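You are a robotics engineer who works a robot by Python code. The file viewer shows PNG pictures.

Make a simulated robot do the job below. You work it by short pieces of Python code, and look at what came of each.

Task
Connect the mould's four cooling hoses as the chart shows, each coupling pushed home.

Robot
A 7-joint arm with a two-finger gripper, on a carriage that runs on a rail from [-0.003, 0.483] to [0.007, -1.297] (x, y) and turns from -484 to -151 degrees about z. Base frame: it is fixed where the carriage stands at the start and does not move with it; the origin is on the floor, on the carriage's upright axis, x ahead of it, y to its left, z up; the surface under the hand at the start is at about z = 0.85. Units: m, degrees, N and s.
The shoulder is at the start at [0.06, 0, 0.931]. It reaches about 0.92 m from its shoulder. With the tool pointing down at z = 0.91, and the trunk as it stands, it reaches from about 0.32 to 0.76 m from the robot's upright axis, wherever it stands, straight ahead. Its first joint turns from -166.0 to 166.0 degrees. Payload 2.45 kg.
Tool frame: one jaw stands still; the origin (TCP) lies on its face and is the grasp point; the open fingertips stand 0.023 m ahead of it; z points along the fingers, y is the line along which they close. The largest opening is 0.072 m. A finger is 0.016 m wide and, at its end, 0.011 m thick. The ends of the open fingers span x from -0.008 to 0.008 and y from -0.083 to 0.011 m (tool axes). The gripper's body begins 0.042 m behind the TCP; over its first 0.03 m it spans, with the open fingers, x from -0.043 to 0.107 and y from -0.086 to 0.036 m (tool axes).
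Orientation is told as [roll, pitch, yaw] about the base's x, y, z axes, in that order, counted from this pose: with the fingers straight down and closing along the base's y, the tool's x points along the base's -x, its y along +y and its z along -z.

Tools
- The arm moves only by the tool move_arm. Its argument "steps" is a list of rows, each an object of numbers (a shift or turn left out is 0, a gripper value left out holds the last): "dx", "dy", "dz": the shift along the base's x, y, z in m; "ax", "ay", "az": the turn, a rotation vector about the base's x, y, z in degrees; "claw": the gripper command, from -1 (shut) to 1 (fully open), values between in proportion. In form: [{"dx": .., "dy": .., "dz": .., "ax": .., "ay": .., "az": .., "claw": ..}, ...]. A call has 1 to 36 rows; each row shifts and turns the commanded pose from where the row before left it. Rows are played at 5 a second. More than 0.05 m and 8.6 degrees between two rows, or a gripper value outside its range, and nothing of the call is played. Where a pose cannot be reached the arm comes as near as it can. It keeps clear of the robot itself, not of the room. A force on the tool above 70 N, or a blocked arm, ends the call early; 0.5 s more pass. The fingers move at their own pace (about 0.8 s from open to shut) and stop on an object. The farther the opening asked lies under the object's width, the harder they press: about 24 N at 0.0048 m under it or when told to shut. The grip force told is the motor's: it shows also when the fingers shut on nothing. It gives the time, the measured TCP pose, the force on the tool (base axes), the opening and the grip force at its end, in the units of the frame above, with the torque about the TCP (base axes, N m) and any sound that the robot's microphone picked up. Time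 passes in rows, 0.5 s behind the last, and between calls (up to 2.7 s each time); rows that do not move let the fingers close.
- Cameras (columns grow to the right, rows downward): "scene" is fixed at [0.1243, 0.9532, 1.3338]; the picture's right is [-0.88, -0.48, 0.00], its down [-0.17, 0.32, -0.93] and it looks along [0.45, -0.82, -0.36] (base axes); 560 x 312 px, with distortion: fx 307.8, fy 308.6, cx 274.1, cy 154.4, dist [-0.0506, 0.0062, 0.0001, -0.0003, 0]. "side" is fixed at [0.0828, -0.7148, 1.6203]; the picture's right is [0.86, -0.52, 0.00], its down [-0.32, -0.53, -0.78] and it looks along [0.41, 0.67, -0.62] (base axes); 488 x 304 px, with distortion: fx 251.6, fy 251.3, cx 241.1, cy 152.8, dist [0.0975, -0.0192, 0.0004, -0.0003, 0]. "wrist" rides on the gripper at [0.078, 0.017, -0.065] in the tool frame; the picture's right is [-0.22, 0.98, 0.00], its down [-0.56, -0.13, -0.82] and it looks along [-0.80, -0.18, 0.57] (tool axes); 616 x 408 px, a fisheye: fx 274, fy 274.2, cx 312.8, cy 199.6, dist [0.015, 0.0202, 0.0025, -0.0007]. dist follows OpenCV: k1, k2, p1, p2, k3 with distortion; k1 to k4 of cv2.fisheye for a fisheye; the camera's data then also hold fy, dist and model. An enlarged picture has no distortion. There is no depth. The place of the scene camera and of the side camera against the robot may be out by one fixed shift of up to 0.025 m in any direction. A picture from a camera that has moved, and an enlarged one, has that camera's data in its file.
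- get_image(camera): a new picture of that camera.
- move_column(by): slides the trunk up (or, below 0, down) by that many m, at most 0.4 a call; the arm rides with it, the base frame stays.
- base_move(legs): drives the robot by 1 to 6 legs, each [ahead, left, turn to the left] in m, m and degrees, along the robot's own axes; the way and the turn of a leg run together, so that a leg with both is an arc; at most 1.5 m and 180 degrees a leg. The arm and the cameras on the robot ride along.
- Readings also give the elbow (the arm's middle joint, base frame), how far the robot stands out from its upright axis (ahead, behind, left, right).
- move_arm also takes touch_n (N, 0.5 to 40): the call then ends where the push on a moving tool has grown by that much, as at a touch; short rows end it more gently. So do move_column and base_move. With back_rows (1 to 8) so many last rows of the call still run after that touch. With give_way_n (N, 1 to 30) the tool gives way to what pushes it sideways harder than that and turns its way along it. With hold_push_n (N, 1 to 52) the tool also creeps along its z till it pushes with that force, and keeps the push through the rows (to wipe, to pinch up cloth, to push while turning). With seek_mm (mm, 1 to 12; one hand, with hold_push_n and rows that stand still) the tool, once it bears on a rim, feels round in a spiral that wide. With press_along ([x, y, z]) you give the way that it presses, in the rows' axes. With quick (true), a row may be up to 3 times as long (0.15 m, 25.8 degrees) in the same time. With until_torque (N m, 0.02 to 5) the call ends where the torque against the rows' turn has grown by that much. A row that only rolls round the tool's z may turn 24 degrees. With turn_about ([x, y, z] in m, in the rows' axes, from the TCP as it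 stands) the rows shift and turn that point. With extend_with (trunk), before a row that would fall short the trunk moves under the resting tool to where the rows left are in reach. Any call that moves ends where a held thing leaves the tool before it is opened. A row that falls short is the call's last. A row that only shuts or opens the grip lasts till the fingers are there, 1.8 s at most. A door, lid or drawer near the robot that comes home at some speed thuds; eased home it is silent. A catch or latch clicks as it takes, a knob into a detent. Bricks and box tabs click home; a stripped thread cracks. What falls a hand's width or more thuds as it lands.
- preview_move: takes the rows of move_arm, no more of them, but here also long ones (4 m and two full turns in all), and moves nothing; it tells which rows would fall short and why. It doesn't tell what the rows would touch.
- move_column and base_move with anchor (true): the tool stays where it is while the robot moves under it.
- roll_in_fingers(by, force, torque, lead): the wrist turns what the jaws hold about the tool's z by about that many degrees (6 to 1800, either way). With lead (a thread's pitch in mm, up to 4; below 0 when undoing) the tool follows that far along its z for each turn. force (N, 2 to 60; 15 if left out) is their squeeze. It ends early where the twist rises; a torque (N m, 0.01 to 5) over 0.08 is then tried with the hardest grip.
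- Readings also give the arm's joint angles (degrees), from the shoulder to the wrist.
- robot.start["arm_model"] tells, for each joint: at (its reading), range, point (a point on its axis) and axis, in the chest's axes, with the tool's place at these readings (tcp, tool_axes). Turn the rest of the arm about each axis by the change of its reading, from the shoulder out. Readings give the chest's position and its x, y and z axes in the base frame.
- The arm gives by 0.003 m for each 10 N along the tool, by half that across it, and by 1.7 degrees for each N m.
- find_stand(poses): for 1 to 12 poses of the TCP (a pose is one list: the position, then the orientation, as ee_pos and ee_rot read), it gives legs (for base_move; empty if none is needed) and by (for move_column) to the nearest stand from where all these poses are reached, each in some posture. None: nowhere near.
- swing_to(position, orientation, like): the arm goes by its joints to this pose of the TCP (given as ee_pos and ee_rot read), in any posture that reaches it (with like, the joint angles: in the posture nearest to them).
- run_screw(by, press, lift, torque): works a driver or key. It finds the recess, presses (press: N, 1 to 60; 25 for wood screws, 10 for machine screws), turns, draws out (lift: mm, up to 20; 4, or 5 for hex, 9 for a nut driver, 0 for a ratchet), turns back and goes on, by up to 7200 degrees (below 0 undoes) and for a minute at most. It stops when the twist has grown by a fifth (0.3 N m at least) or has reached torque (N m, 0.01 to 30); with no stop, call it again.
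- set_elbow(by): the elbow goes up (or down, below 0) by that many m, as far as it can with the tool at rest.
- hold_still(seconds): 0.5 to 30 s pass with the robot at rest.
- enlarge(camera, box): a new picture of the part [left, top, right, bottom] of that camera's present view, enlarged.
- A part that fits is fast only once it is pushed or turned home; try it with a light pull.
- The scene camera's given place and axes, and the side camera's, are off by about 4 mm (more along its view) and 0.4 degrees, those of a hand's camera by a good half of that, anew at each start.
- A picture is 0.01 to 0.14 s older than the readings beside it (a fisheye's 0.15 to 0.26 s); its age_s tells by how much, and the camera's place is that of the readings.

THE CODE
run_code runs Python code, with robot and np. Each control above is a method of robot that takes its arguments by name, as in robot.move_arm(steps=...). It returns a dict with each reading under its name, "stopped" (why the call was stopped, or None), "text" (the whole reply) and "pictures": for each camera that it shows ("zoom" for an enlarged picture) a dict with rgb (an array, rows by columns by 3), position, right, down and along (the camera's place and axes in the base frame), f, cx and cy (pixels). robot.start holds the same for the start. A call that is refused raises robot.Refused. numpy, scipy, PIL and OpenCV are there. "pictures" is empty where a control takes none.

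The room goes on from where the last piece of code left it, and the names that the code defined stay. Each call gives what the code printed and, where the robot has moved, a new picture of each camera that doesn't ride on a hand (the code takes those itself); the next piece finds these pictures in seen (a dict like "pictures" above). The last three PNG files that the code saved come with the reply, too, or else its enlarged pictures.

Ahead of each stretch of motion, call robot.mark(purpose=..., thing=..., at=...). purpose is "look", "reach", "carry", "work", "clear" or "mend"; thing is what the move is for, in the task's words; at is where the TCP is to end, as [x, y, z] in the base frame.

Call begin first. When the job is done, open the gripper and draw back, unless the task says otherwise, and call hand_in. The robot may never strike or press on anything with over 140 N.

Request:
begin()

```text
The code runs in /workdir/runs/start0.
time_s: 0.0
ee_pos: [0.3761, -0.0532, 1.3297]
ee_rot: [0.0, 0.0, 0.0]
wrist_force: [0.5, -0.2, -0.4]
moment: [-0.02, 0.0, -0.03]
opening: 0.0722
gripper_force: 0.1
joint angles: [16.0, 0.8, 6.5, 63.3, -67.2, 156.2, -76.6]
elbow: [0.1017, -0.0102, 1.3333]
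trunk travel left (down, up): [-0.414, 0.176]
robot x, y, heading: [0.0052, 0.001, -0.1]
stands out: [0.432, 0.228, 0.694, 1.507]
chest position: [0.0004, 0.0003, 0.9299]
chest axes: [[1.0, 0.0, 0.0], [0.0, 1.0, 0.0], [0.0, 0.0, 1.0]]
at 0 s; pictures: scene, side
```

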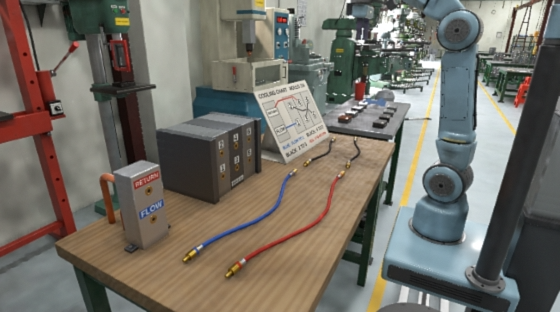

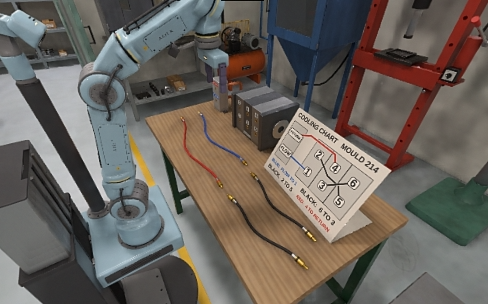

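```python
print(robot.start.keys())
print(robot.start['text'])
print(robot.start['arm_model'])
from PIL import Image
def save(p,name,scale=1):
    im=Image.fromarray(np.asarray(p['rgb']).astype(np.uint8))
    if scale!=1: im=im.resize((int(im.width*scale),int(im.height*scale)),Image.LANCZOS)
    im.save(name)
def info(p): return {k:(np.round(v,4).tolist() if k not in('model',) and not isinstance(v,str) else v) for k,v in p.items() if k!='rgb'}
r=robot.enlarge(camera='side',box=[255,100,400,245]); z1=r['pictures']['zoom']; print(info(z1),z1['rgb'].shape); save(z1,'a.png')
r=robot.enlarge(camera='scene',box=[150,100,270,210]); z2=r['pictures']['zoom']; print(info(z2)); save(z2,'b.png')
r=robot.get_image(camera='wrist'); w0=r['pictures']['wrist']; print(info(w0)); save(w0,'c.png',2)
```

```text
dict_keys(['stopped', 'text', 'time_s', 'ee_pos', 'ee_rot', 'wrist_force', 'moment', 'opening', 'gripper_force', 'joint angles', 'elbow', 'trunk travel left (down, up)', 'robot x, y, heading', 'stands out', 'chest position', 'chest axes', 'pictures', 'arm_model'])
time_s: 0.0
ee_pos: [0.3761, -0.0532, 1.3297]
ee_rot: [0.0, 0.0, 0.0]
wrist_force: [0.5, -0.2, -0.4]
moment: [-0.02, 0.0, -0.03]
opening: 0.0722
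gripper_force: 0.1
joint angles: [16.0, 0.8, 6.5, 63.3, -67.2, 156.2, -76.6]
elbow: [0.1017, -0.0102, 1.3333]
trunk travel left (down, up): [-0.414, 0.176]
robot x, y, heading: [0.0052, 0.001, -0.1]
stands out: [0.432, 0.228, 0.694, 1.507]
chest position: [0.0004, 0.0003, 0.9299]
chest axes: [[1.0, 0.0, 0.0], [0.0, 1.0, 0.0], [0.0, 0.0, 1.0]]
{'at': [15.96, 0.84, 6.52, 63.29, -67.23, 156.21, -76.62], 'range': [[-164.0, 164.0], [-84.0, 118.0], [-147.0, 147.0], [2.0, 147.0], [-164.0, 164.0], [-164.0, 164.0], [-172.0, 172.0]], 'point': [[0.06, 0.0, -0.1684], [0.06, 0.0, 0.0], [0.0617, -0.0005, 0.1217], [0.1035, -0.0079, 0.4053], [0.179, -0.0206, 0.485], [0.3746, -0.0533, 0.5812], [0.3746, -0.0533, 0.5112]], 'axis': [[0.0, 0.0, -1.0], [0.275, 0.9615, 0.0], [0.0141, -0.004, 0.9999], [0.1641, 0.9864, 0.0016], [0.8874, -0.1483, 0.4364], [0.8428, 0.2003, -0.4996], [0.0006, 0.0004, -1.0]], 'slides': [False, False, False, False, False, False, False], 'tcp': [0.3747, -0.0532, 0.3996], 'tool_axes': [[-1.0, 0.0003, -0.0006], [0.0003, 1.0, 0.0004], [0.0006, 0.0004, -1.0]]}
{'position': [0.0828, -0.7148, 1.6203], 'right': [0.8563, -0.5165, 0.0], 'down': [-0.3204, -0.5313, -0.7843], 'along': [0.4051, 0.6716, -0.6204], 'f': 539.8, 'cx': 64.3, 'cy': 112.8, 'age_s': 0.06} (308, 488, 3)
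{'position': [0.1243, 0.9532, 1.3338], 'right': [-0.8778, -0.479, 0.0], 'down': [-0.172, 0.3151, -0.9333], 'along': [0.4471, -0.8193, -0.359], 'f': 866.4, 'cx': 462.1, 'cy': 154.1, 'age_s': 0.06}
{'position': [0.297, -0.0352, 1.3955], 'right': [0.2183, 0.9759, -0.0001], 'down': [0.5596, -0.1252, 0.8193], 'along': [0.7994, -0.179, -0.5734], 'f': 274.0, 'cx': 312.8, 'cy': 199.6, 'fy': 274.2, 'dist': [0.015, 0.0202, 0.0025, -0.0007], 'model': 'fisheye', 'age_s': 0.22}
at 0 s; pictures: a.png, b.png, c.png
```

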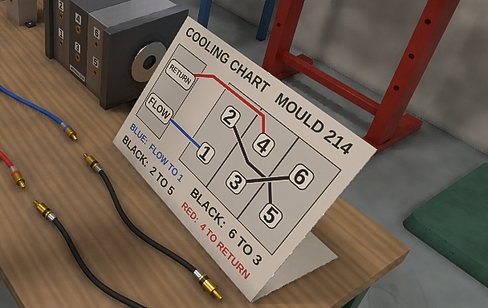

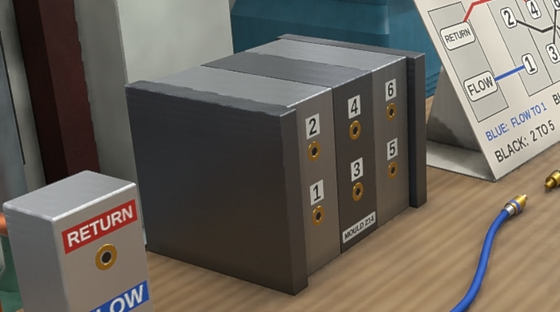

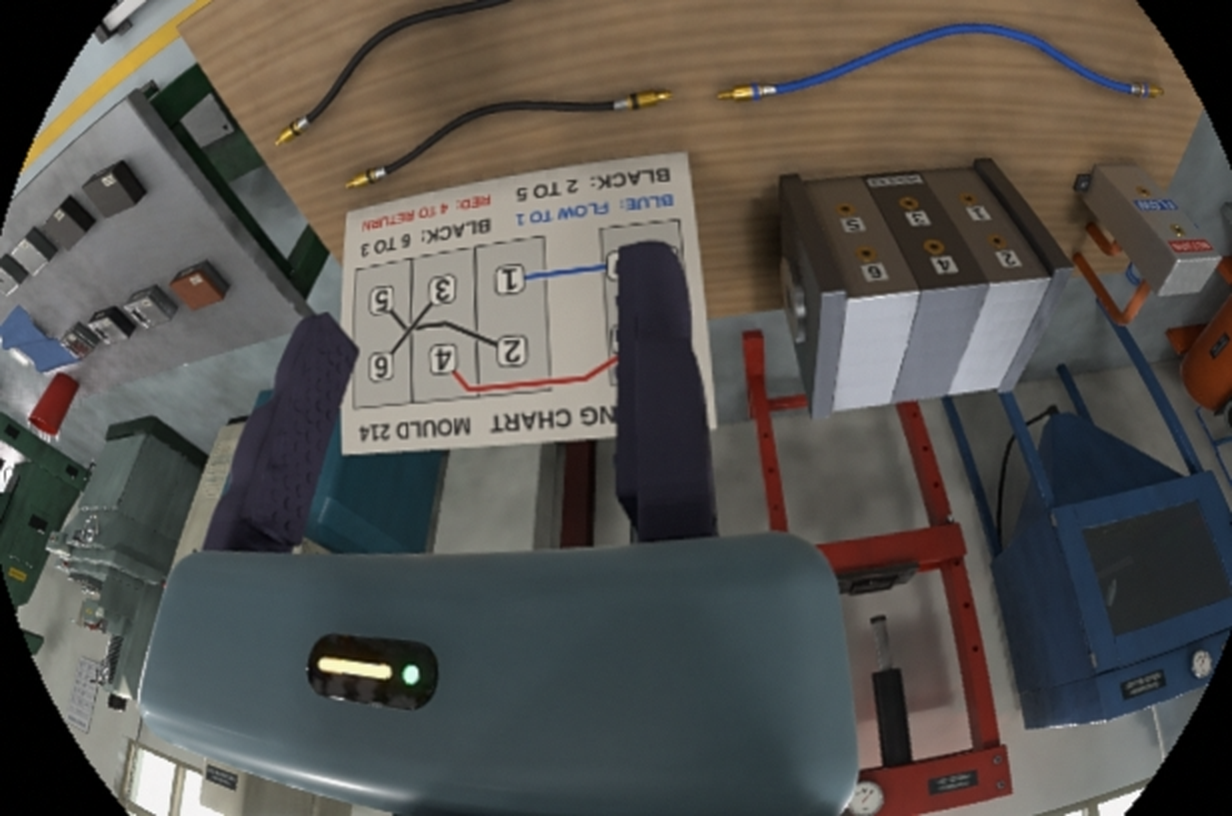

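```python
import cv2
Z={}
def zoom(name,cam,box,scale=2):
    r=robot.enlarge(camera=cam,box=box); p=r['pictures']['zoom']; Z[name]=p; save(p,name+'.png',scale); print(name,info(p),p['rgb'].shape); return p
zoom('s_mould','scene',[195,115,275,195])
zoom('s_man','scene',[105,160,195,250])
zoom('s_ends','scene',[175,230,265,285])
```

```text
s_mould {'position': [0.1243, 0.9532, 1.3338], 'right': [-0.8778, -0.479, 0.0], 'down': [-0.172, 0.3151, -0.9333], 'along': [0.4471, -0.8193, -0.359], 'f': 1198.8, 'cx': 432.9, 'cy': 153.4, 'age_s': 0.06} (312, 560, 3)
s_man {'position': [0.1243, 0.9532, 1.3338], 'right': [-0.8778, -0.479, 0.0], 'down': [-0.172, 0.3151, -0.9333], 'along': [0.4471, -0.8193, -0.359], 'f': 1047.5, 'cx': 708.4, 'cy': -19.2, 'age_s': 0.06} (312, 560, 3)
s_ends {'position': [0.1243, 0.9532, 1.3338], 'right': [-0.8778, -0.479, 0.0], 'down': [-0.172, 0.3151, -0.9333], 'along': [0.4471, -0.8193, -0.359], 'f': 1701.1, 'cx': 582.9, 'cy': -418.3, 'age_s': 0.06} (312, 560, 3)
at 0 s; pictures: s_mould.png, s_man.png, s_ends.png
```

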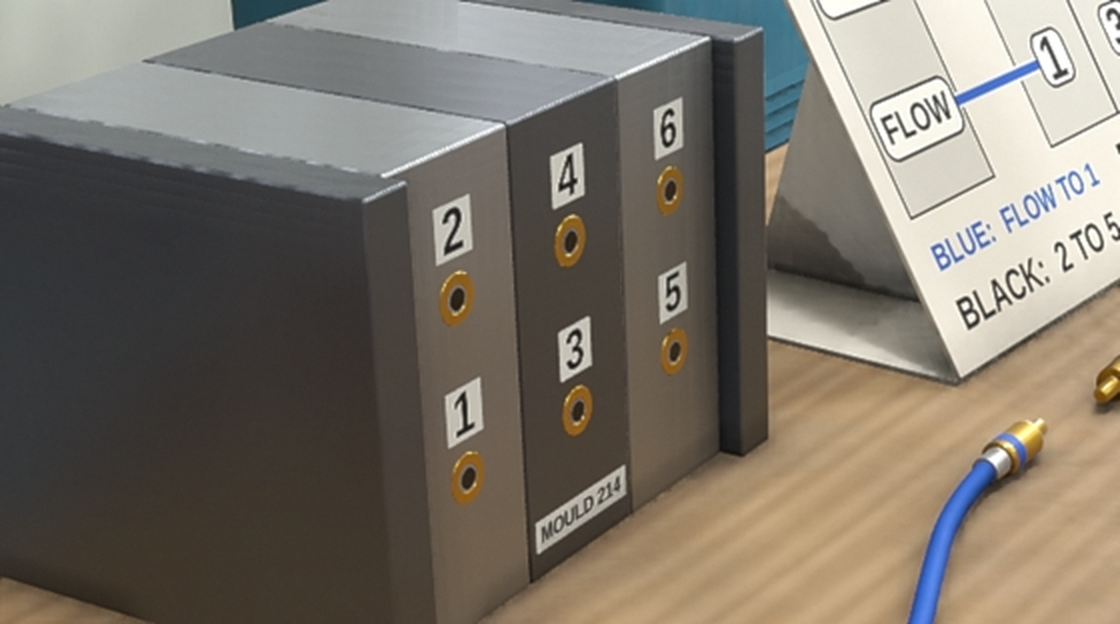

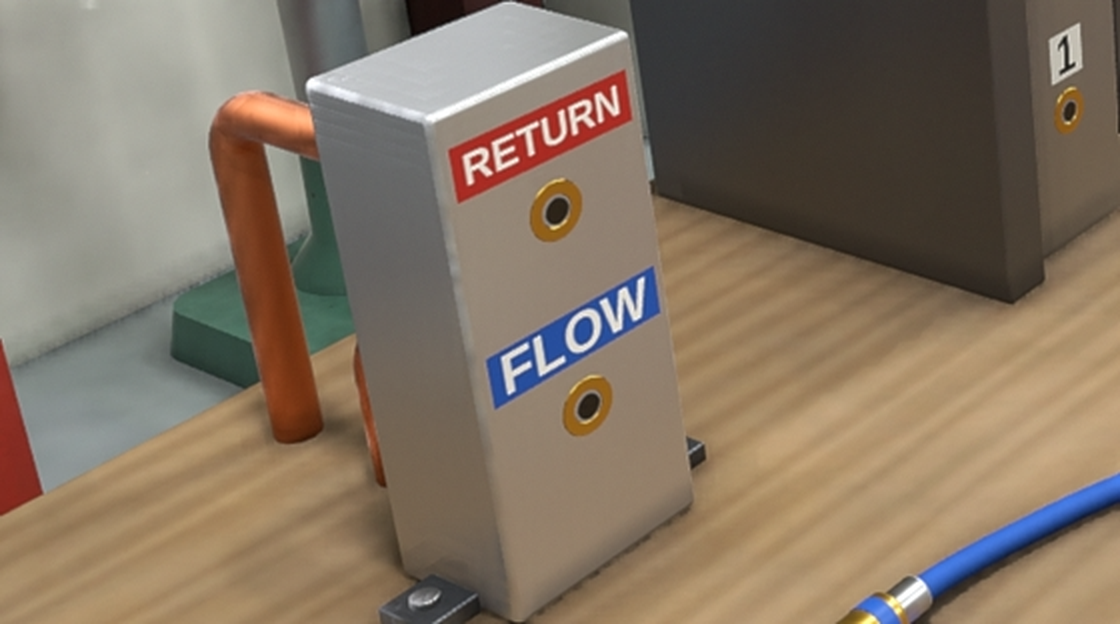

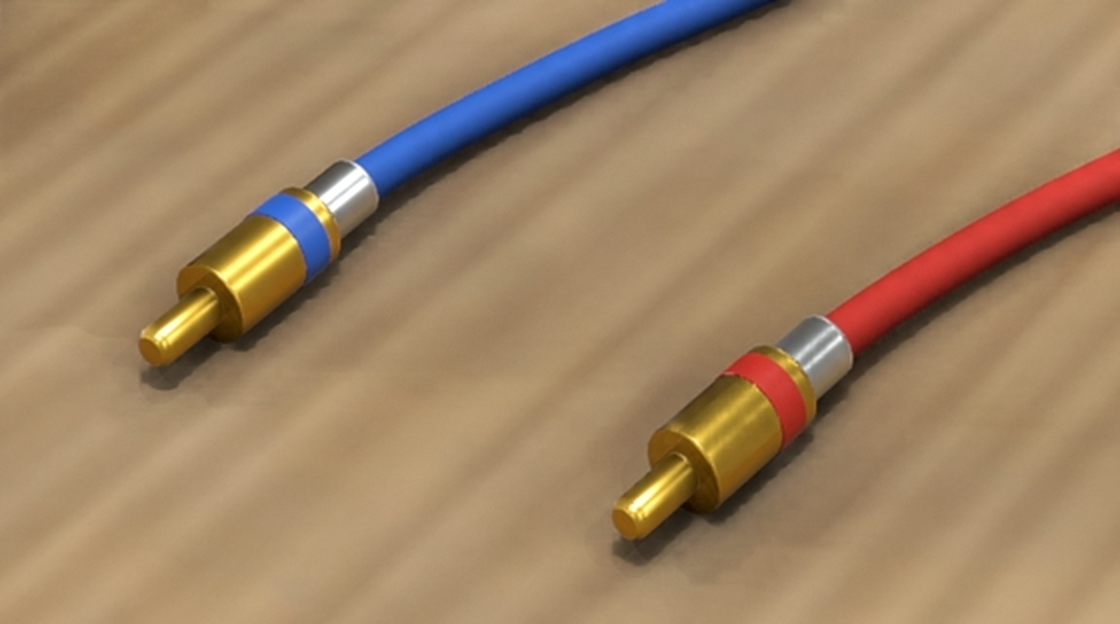

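```python
zoom('d_mould','side',[225,85,305,155])
zoom('d_man','side',[170,70,250,130])
zoom('d_ends','side',[205,150,285,210])
```

```text
d_mould {'position': [0.0828, -0.7148, 1.6203], 'right': [0.8563, -0.5165, 0.0], 'down': [-0.3204, -0.5313, -0.7843], 'along': [0.4051, 0.6716, -0.6204], 'f': 1114.2, 'cx': 138.9, 'cy': 298.6, 'age_s': 0.06} (308, 488, 3)
d_man {'position': [0.0828, -0.7148, 1.6203], 'right': [0.8563, -0.5165, 0.0], 'down': [-0.3204, -0.5313, -0.7843], 'along': [0.4051, 0.6716, -0.6204], 'f': 1303.8, 'cx': 403.6, 'cy': 425.4, 'age_s': 0.06} (308, 488, 3)
d_ends {'position': [0.0828, -0.7148, 1.6203], 'right': [0.8563, -0.5165, 0.0], 'down': [-0.3204, -0.5313, -0.7843], 'along': [0.4051, 0.6716, -0.6204], 'f': 1298.7, 'cx': 223.8, 'cy': 14.3, 'age_s': 0.06} (308, 488, 3)
at 0 s; pictures: d_mould.png, d_man.png, d_ends.png
```

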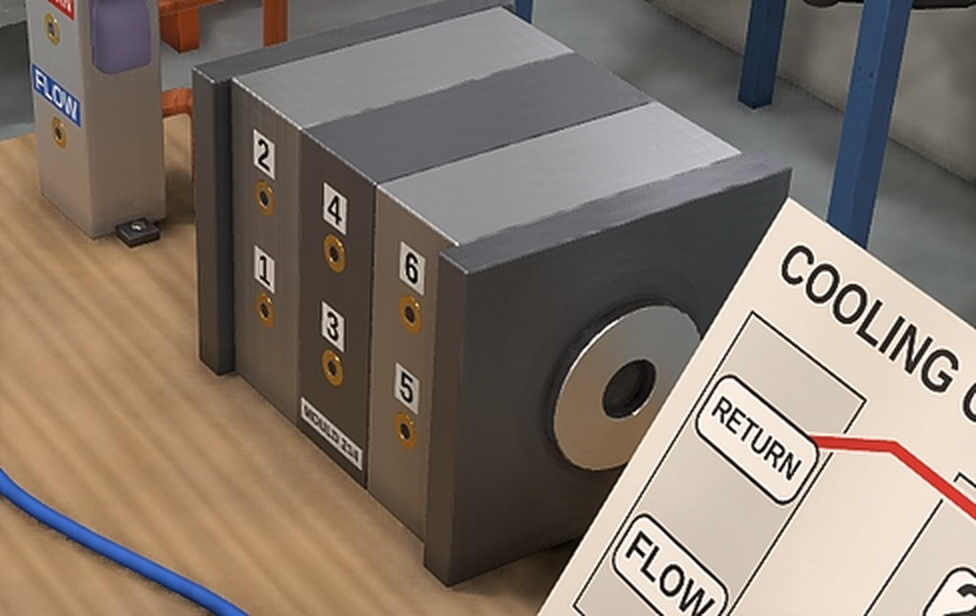

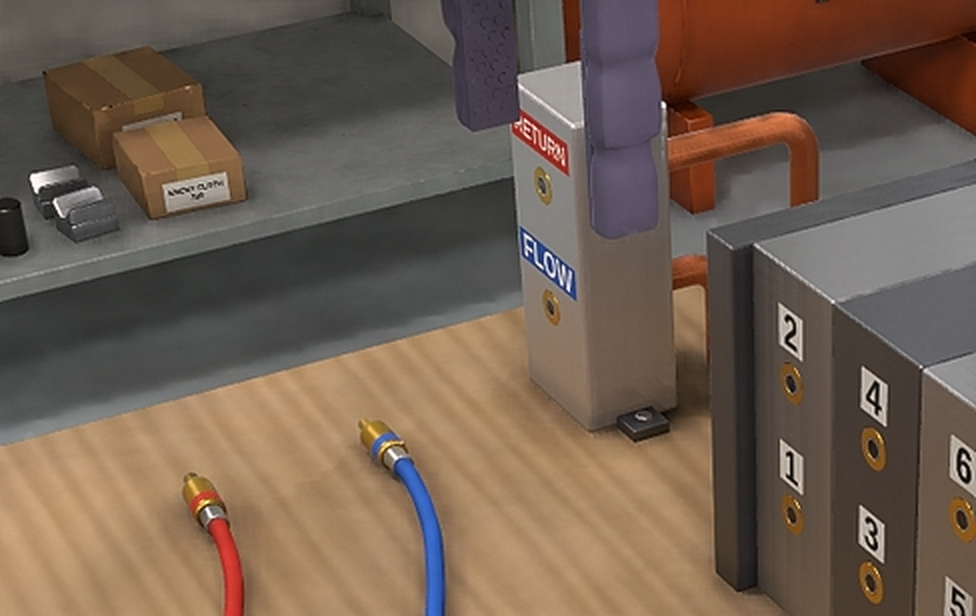

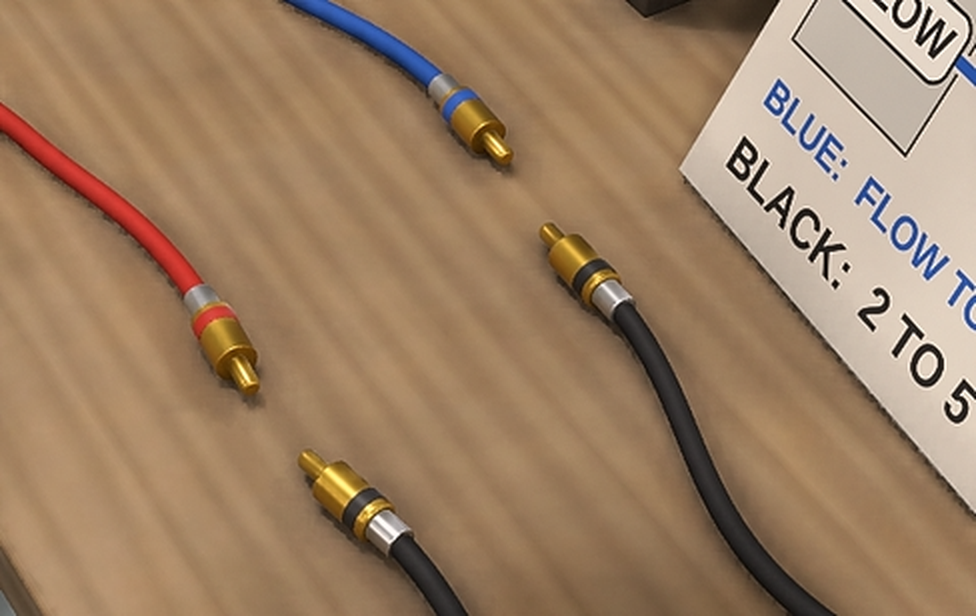

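```python
zoom('w_mould','wrist',[385,70,535,170])
zoom('w_man','wrist',[520,30,616,170])
zoom('w_ends','wrist',[295,15,405,80])
```

```text
w_mould {'position': [0.297, -0.0352, 1.3955], 'right': [0.2183, 0.9759, -0.0001], 'down': [0.5596, -0.1252, 0.8193], 'along': [0.7994, -0.179, -0.5734], 'f': 725.8, 'cx': -196.4, 'cy': 584.8, 'age_s': 0.22} (616, 616, 3)
w_man {'position': [0.297, -0.0352, 1.3955], 'right': [0.2183, 0.9759, -0.0001], 'down': [0.5596, -0.1252, 0.8193], 'along': [0.7994, -0.179, -0.5734], 'f': 306.1, 'cx': -40.6, 'cy': 656.3, 'age_s': 0.22} (616, 616, 3)
w_ends {'position': [0.297, -0.0352, 1.3955], 'right': [0.2183, 0.9759, -0.0001], 'down': [0.5596, -0.1252, 0.8193], 'along': [0.7994, -0.179, -0.5734], 'f': 1268.3, 'cx': 96.1, 'cy': 1122.3, 'age_s': 0.22} (616, 616, 3)
at 0 s; pictures: w_mould.png, w_man.png, w_ends.png
```

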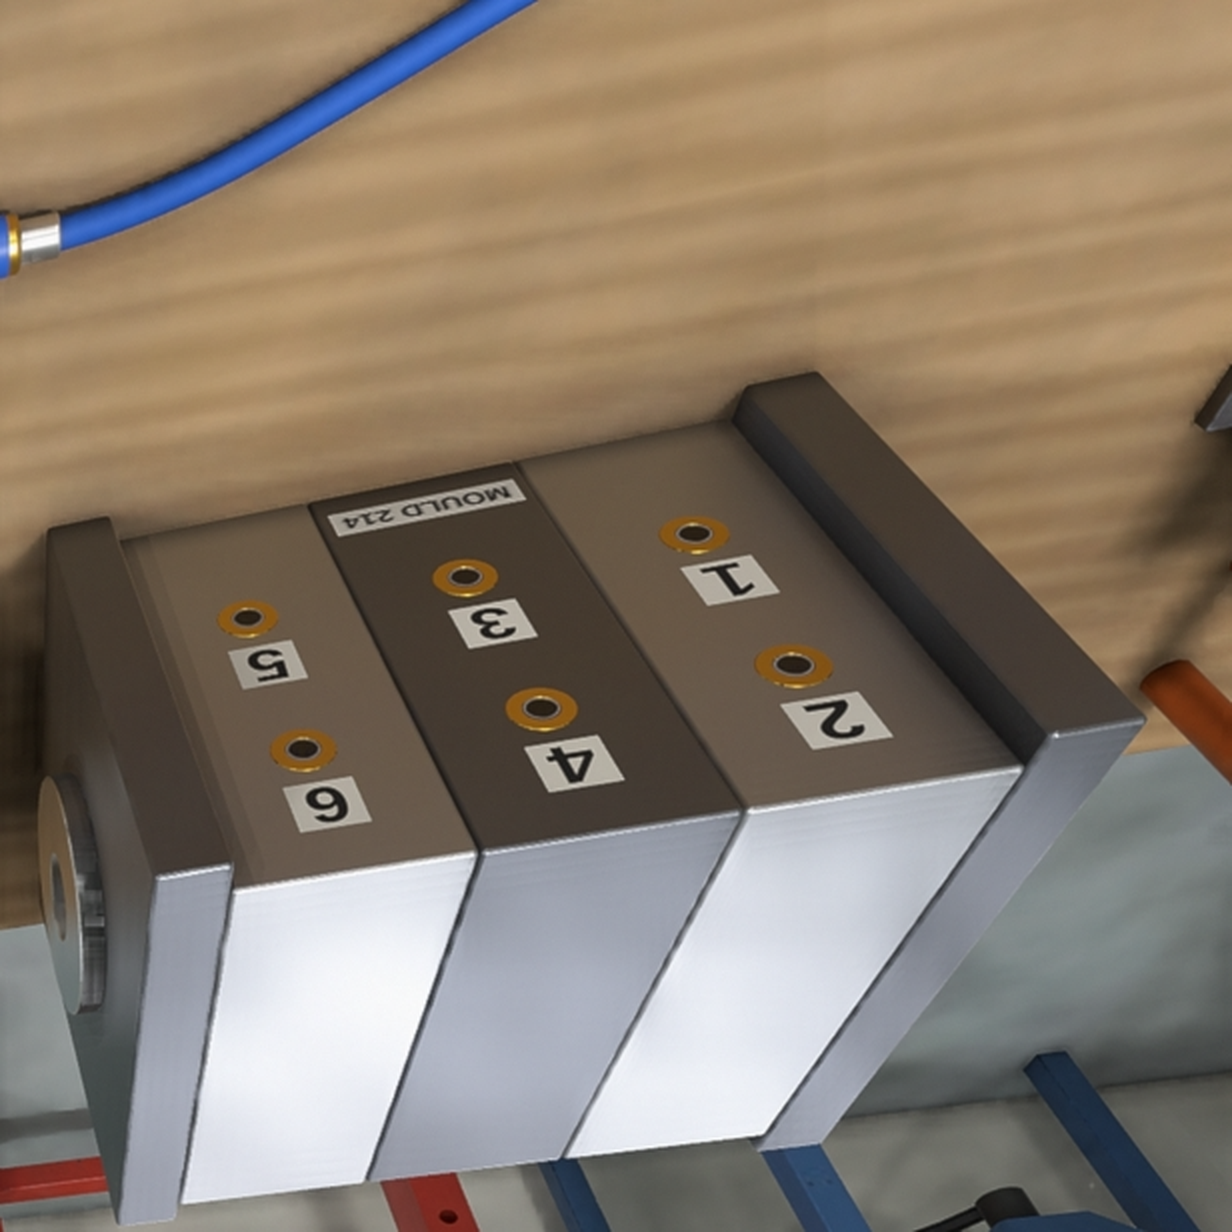

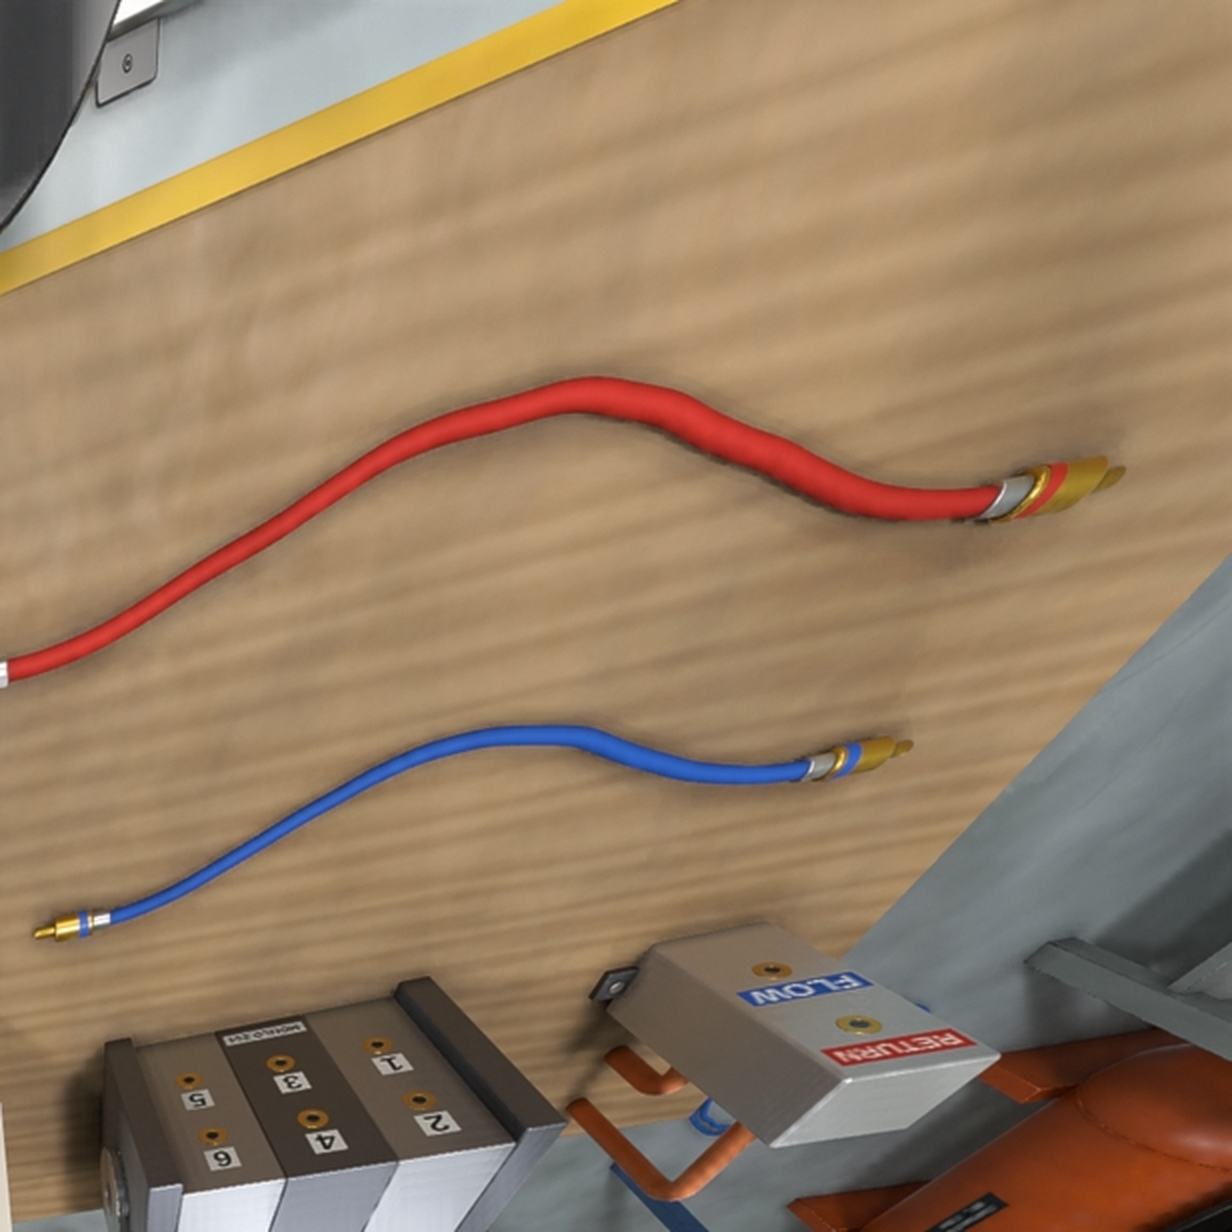

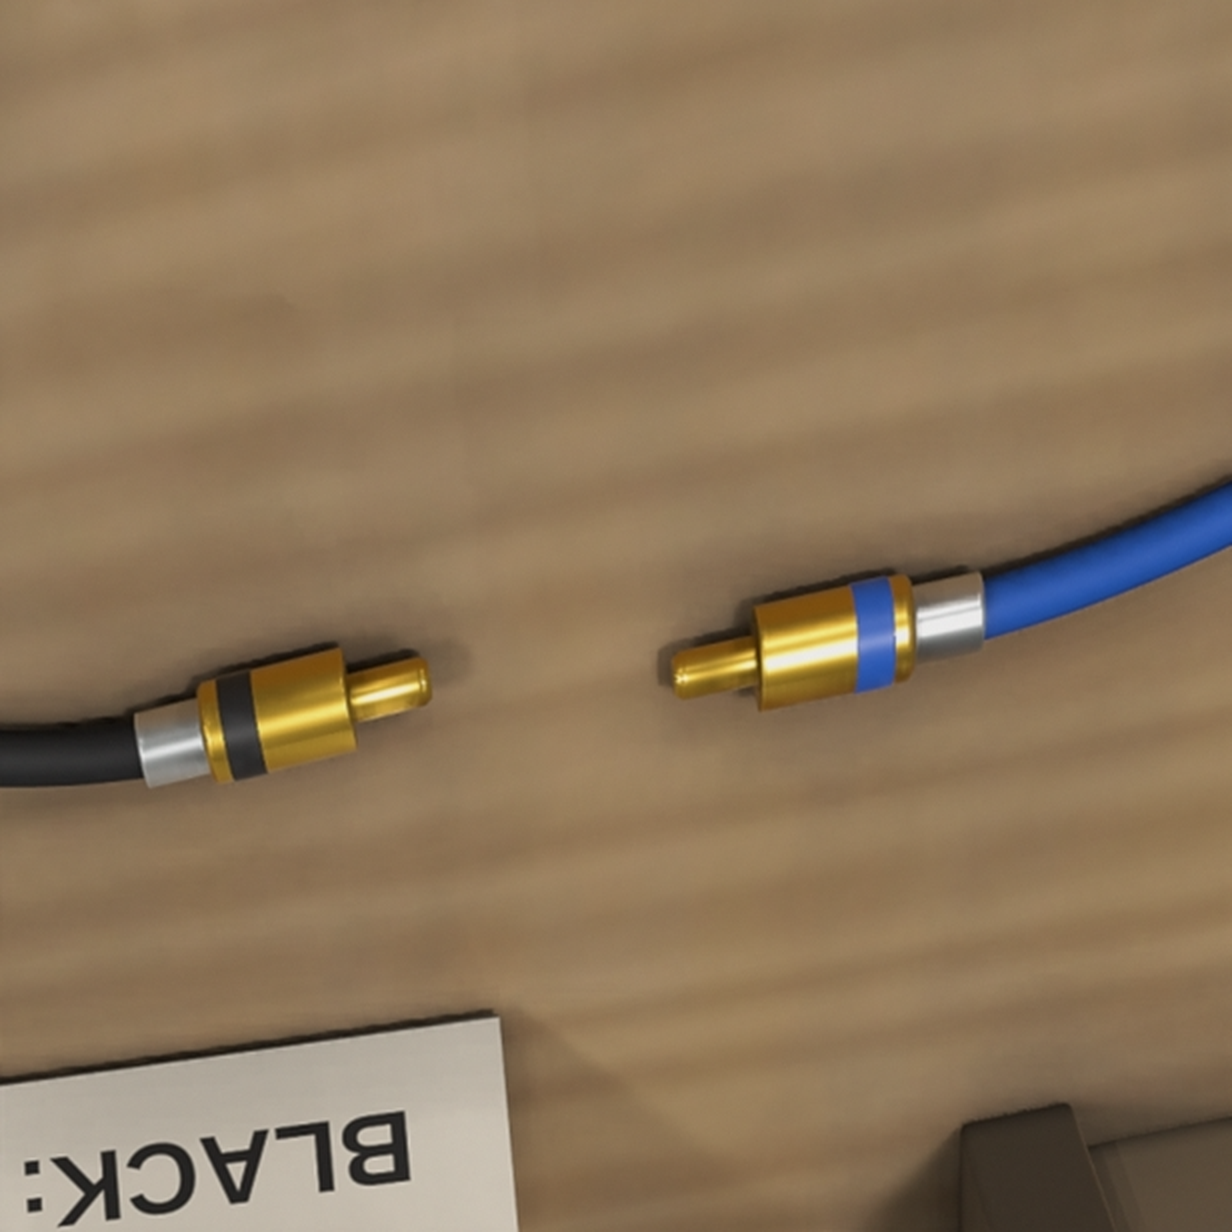

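```python
zoom('w_far','wrist',[125,40,215,105])
zoom('d_far','side',[265,220,335,280])
zoom('w_man2','wrist',[545,80,616,140])
```

```text
w_far {'position': [0.297, -0.0352, 1.3955], 'right': [0.2183, 0.9759, -0.0001], 'down': [0.5596, -0.1252, 0.8193], 'along': [0.7994, -0.179, -0.5734], 'f': 1160.8, 'cx': 1065.2, 'cy': 977.6, 'age_s': 0.22} (616, 616, 3)
d_far {'position': [0.0828, -0.7148, 1.6203], 'right': [0.8563, -0.5165, 0.0], 'down': [-0.3204, -0.5313, -0.7843], 'along': [0.4051, 0.6716, -0.6204], 'f': 1328.0, 'cx': -60.9, 'cy': -348.3, 'age_s': 0.06} (308, 488, 3)
w_man2 {'position': [0.297, -0.0352, 1.3955], 'right': [0.2183, 0.9759, -0.0001], 'down': [0.5596, -0.1252, 0.8193], 'along': [0.7994, -0.179, -0.5734], 'f': 331.4, 'cx': -94.9, 'cy': 710.5, 'age_s': 0.22} (616, 616, 3)
at 0 s; pictures: w_far.png, d_far.png, w_man2.png
```

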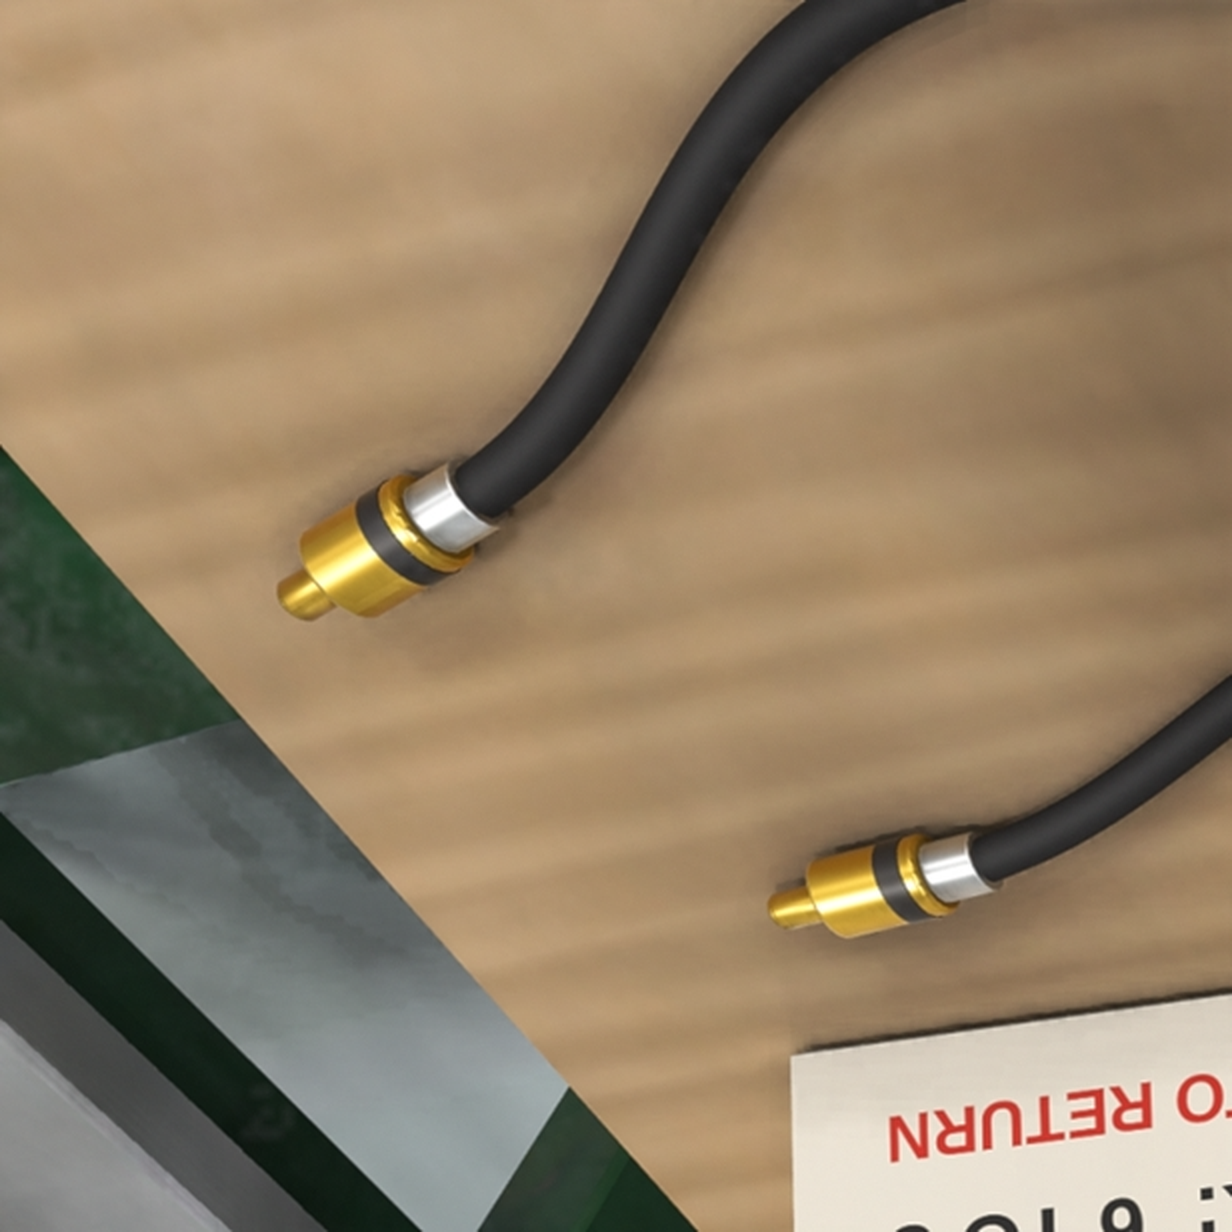

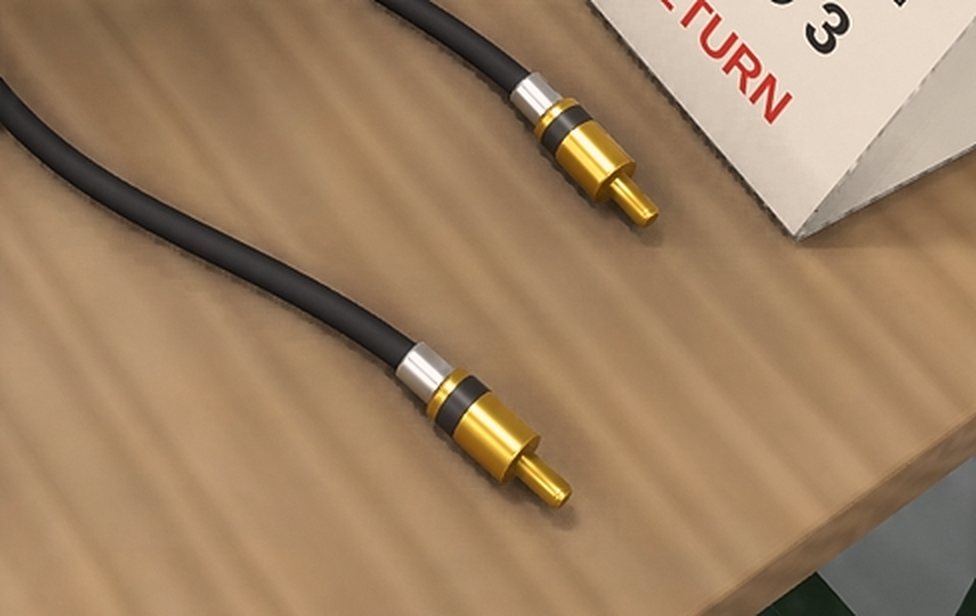

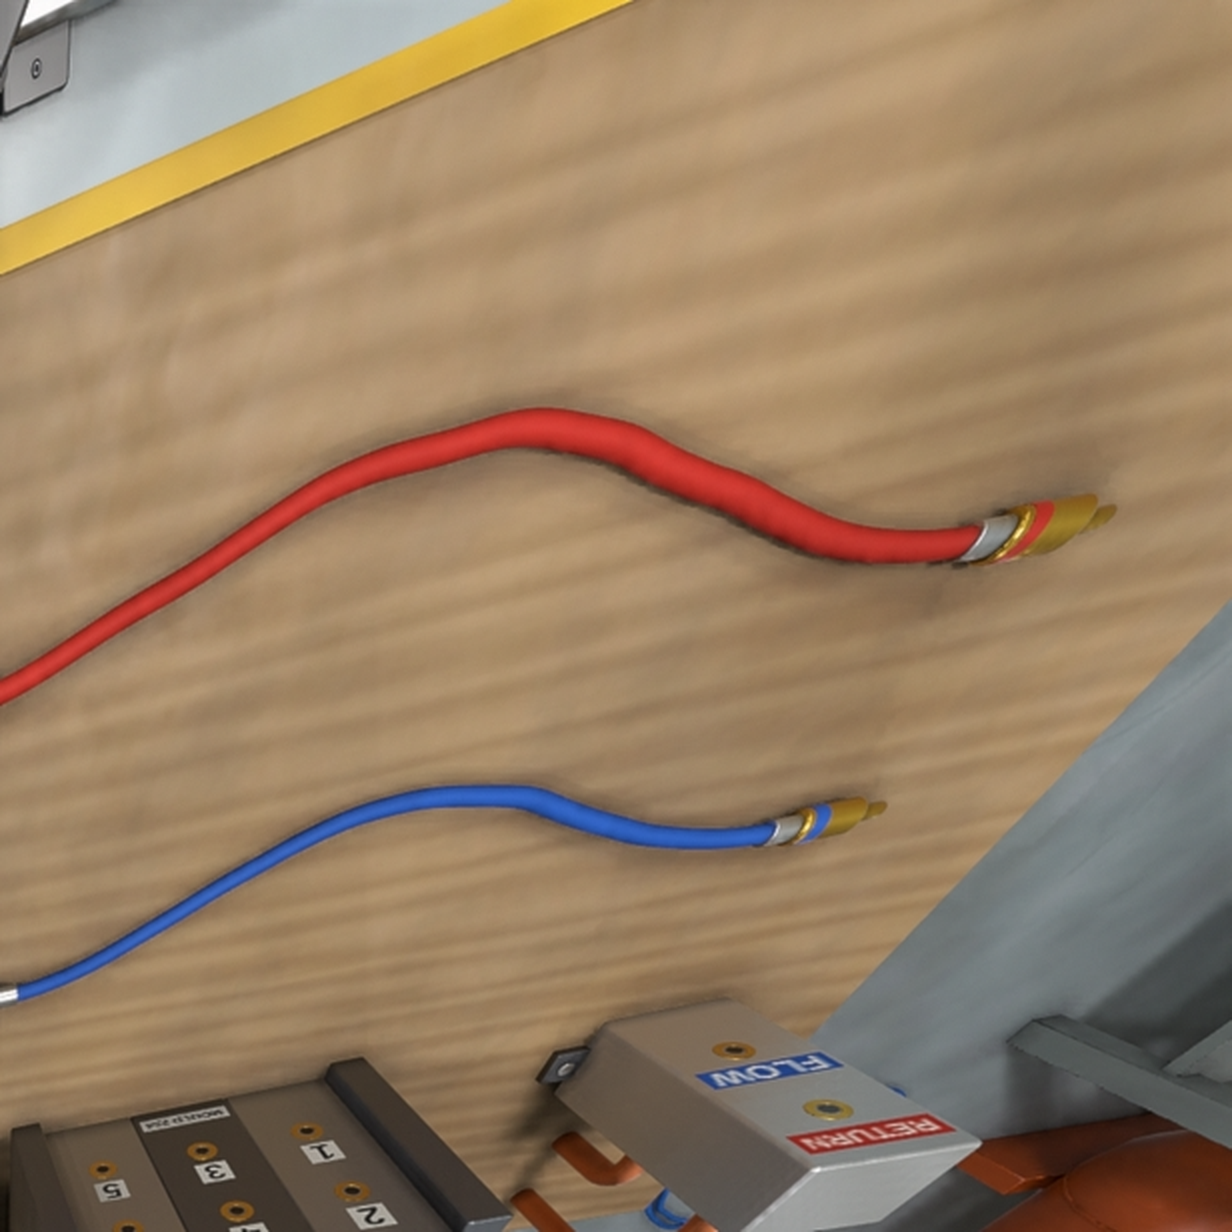

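```python
zoom('s_mid','scene',[280,130,370,185])
zoom('w_all','wrist',[200,0,420,60])
zoom('w_blue','wrist',[550,25,600,65])
```

```text
s_mid {'position': [0.1243, 0.9532, 1.3338], 'right': [-0.8778, -0.479, 0.0], 'down': [-0.172, 0.3151, -0.9333], 'along': [0.4471, -0.8193, -0.359], 'f': 1738.3, 'cx': -9.0, 'cy': 138.3, 'age_s': 0.06} (312, 560, 3)
w_all {'position': [0.297, -0.0352, 1.3955], 'right': [0.2183, 0.9759, -0.0001], 'down': [0.5596, -0.1252, 0.8193], 'along': [0.7994, -0.179, -0.5734], 'f': 600.7, 'cx': 316.7, 'cy': 754.6, 'age_s': 0.22} (616, 616, 3)
w_blue {'position': [0.297, -0.0352, 1.3955], 'right': [0.2183, 0.9759, -0.0001], 'down': [0.5596, -0.1252, 0.8193], 'along': [0.7994, -0.179, -0.5734], 'f': 429.4, 'cx': -305.2, 'cy': 920.8, 'age_s': 0.22} (616, 616, 3)
at 0 s; pictures: s_mid.png, w_all.png, w_blue.png
```

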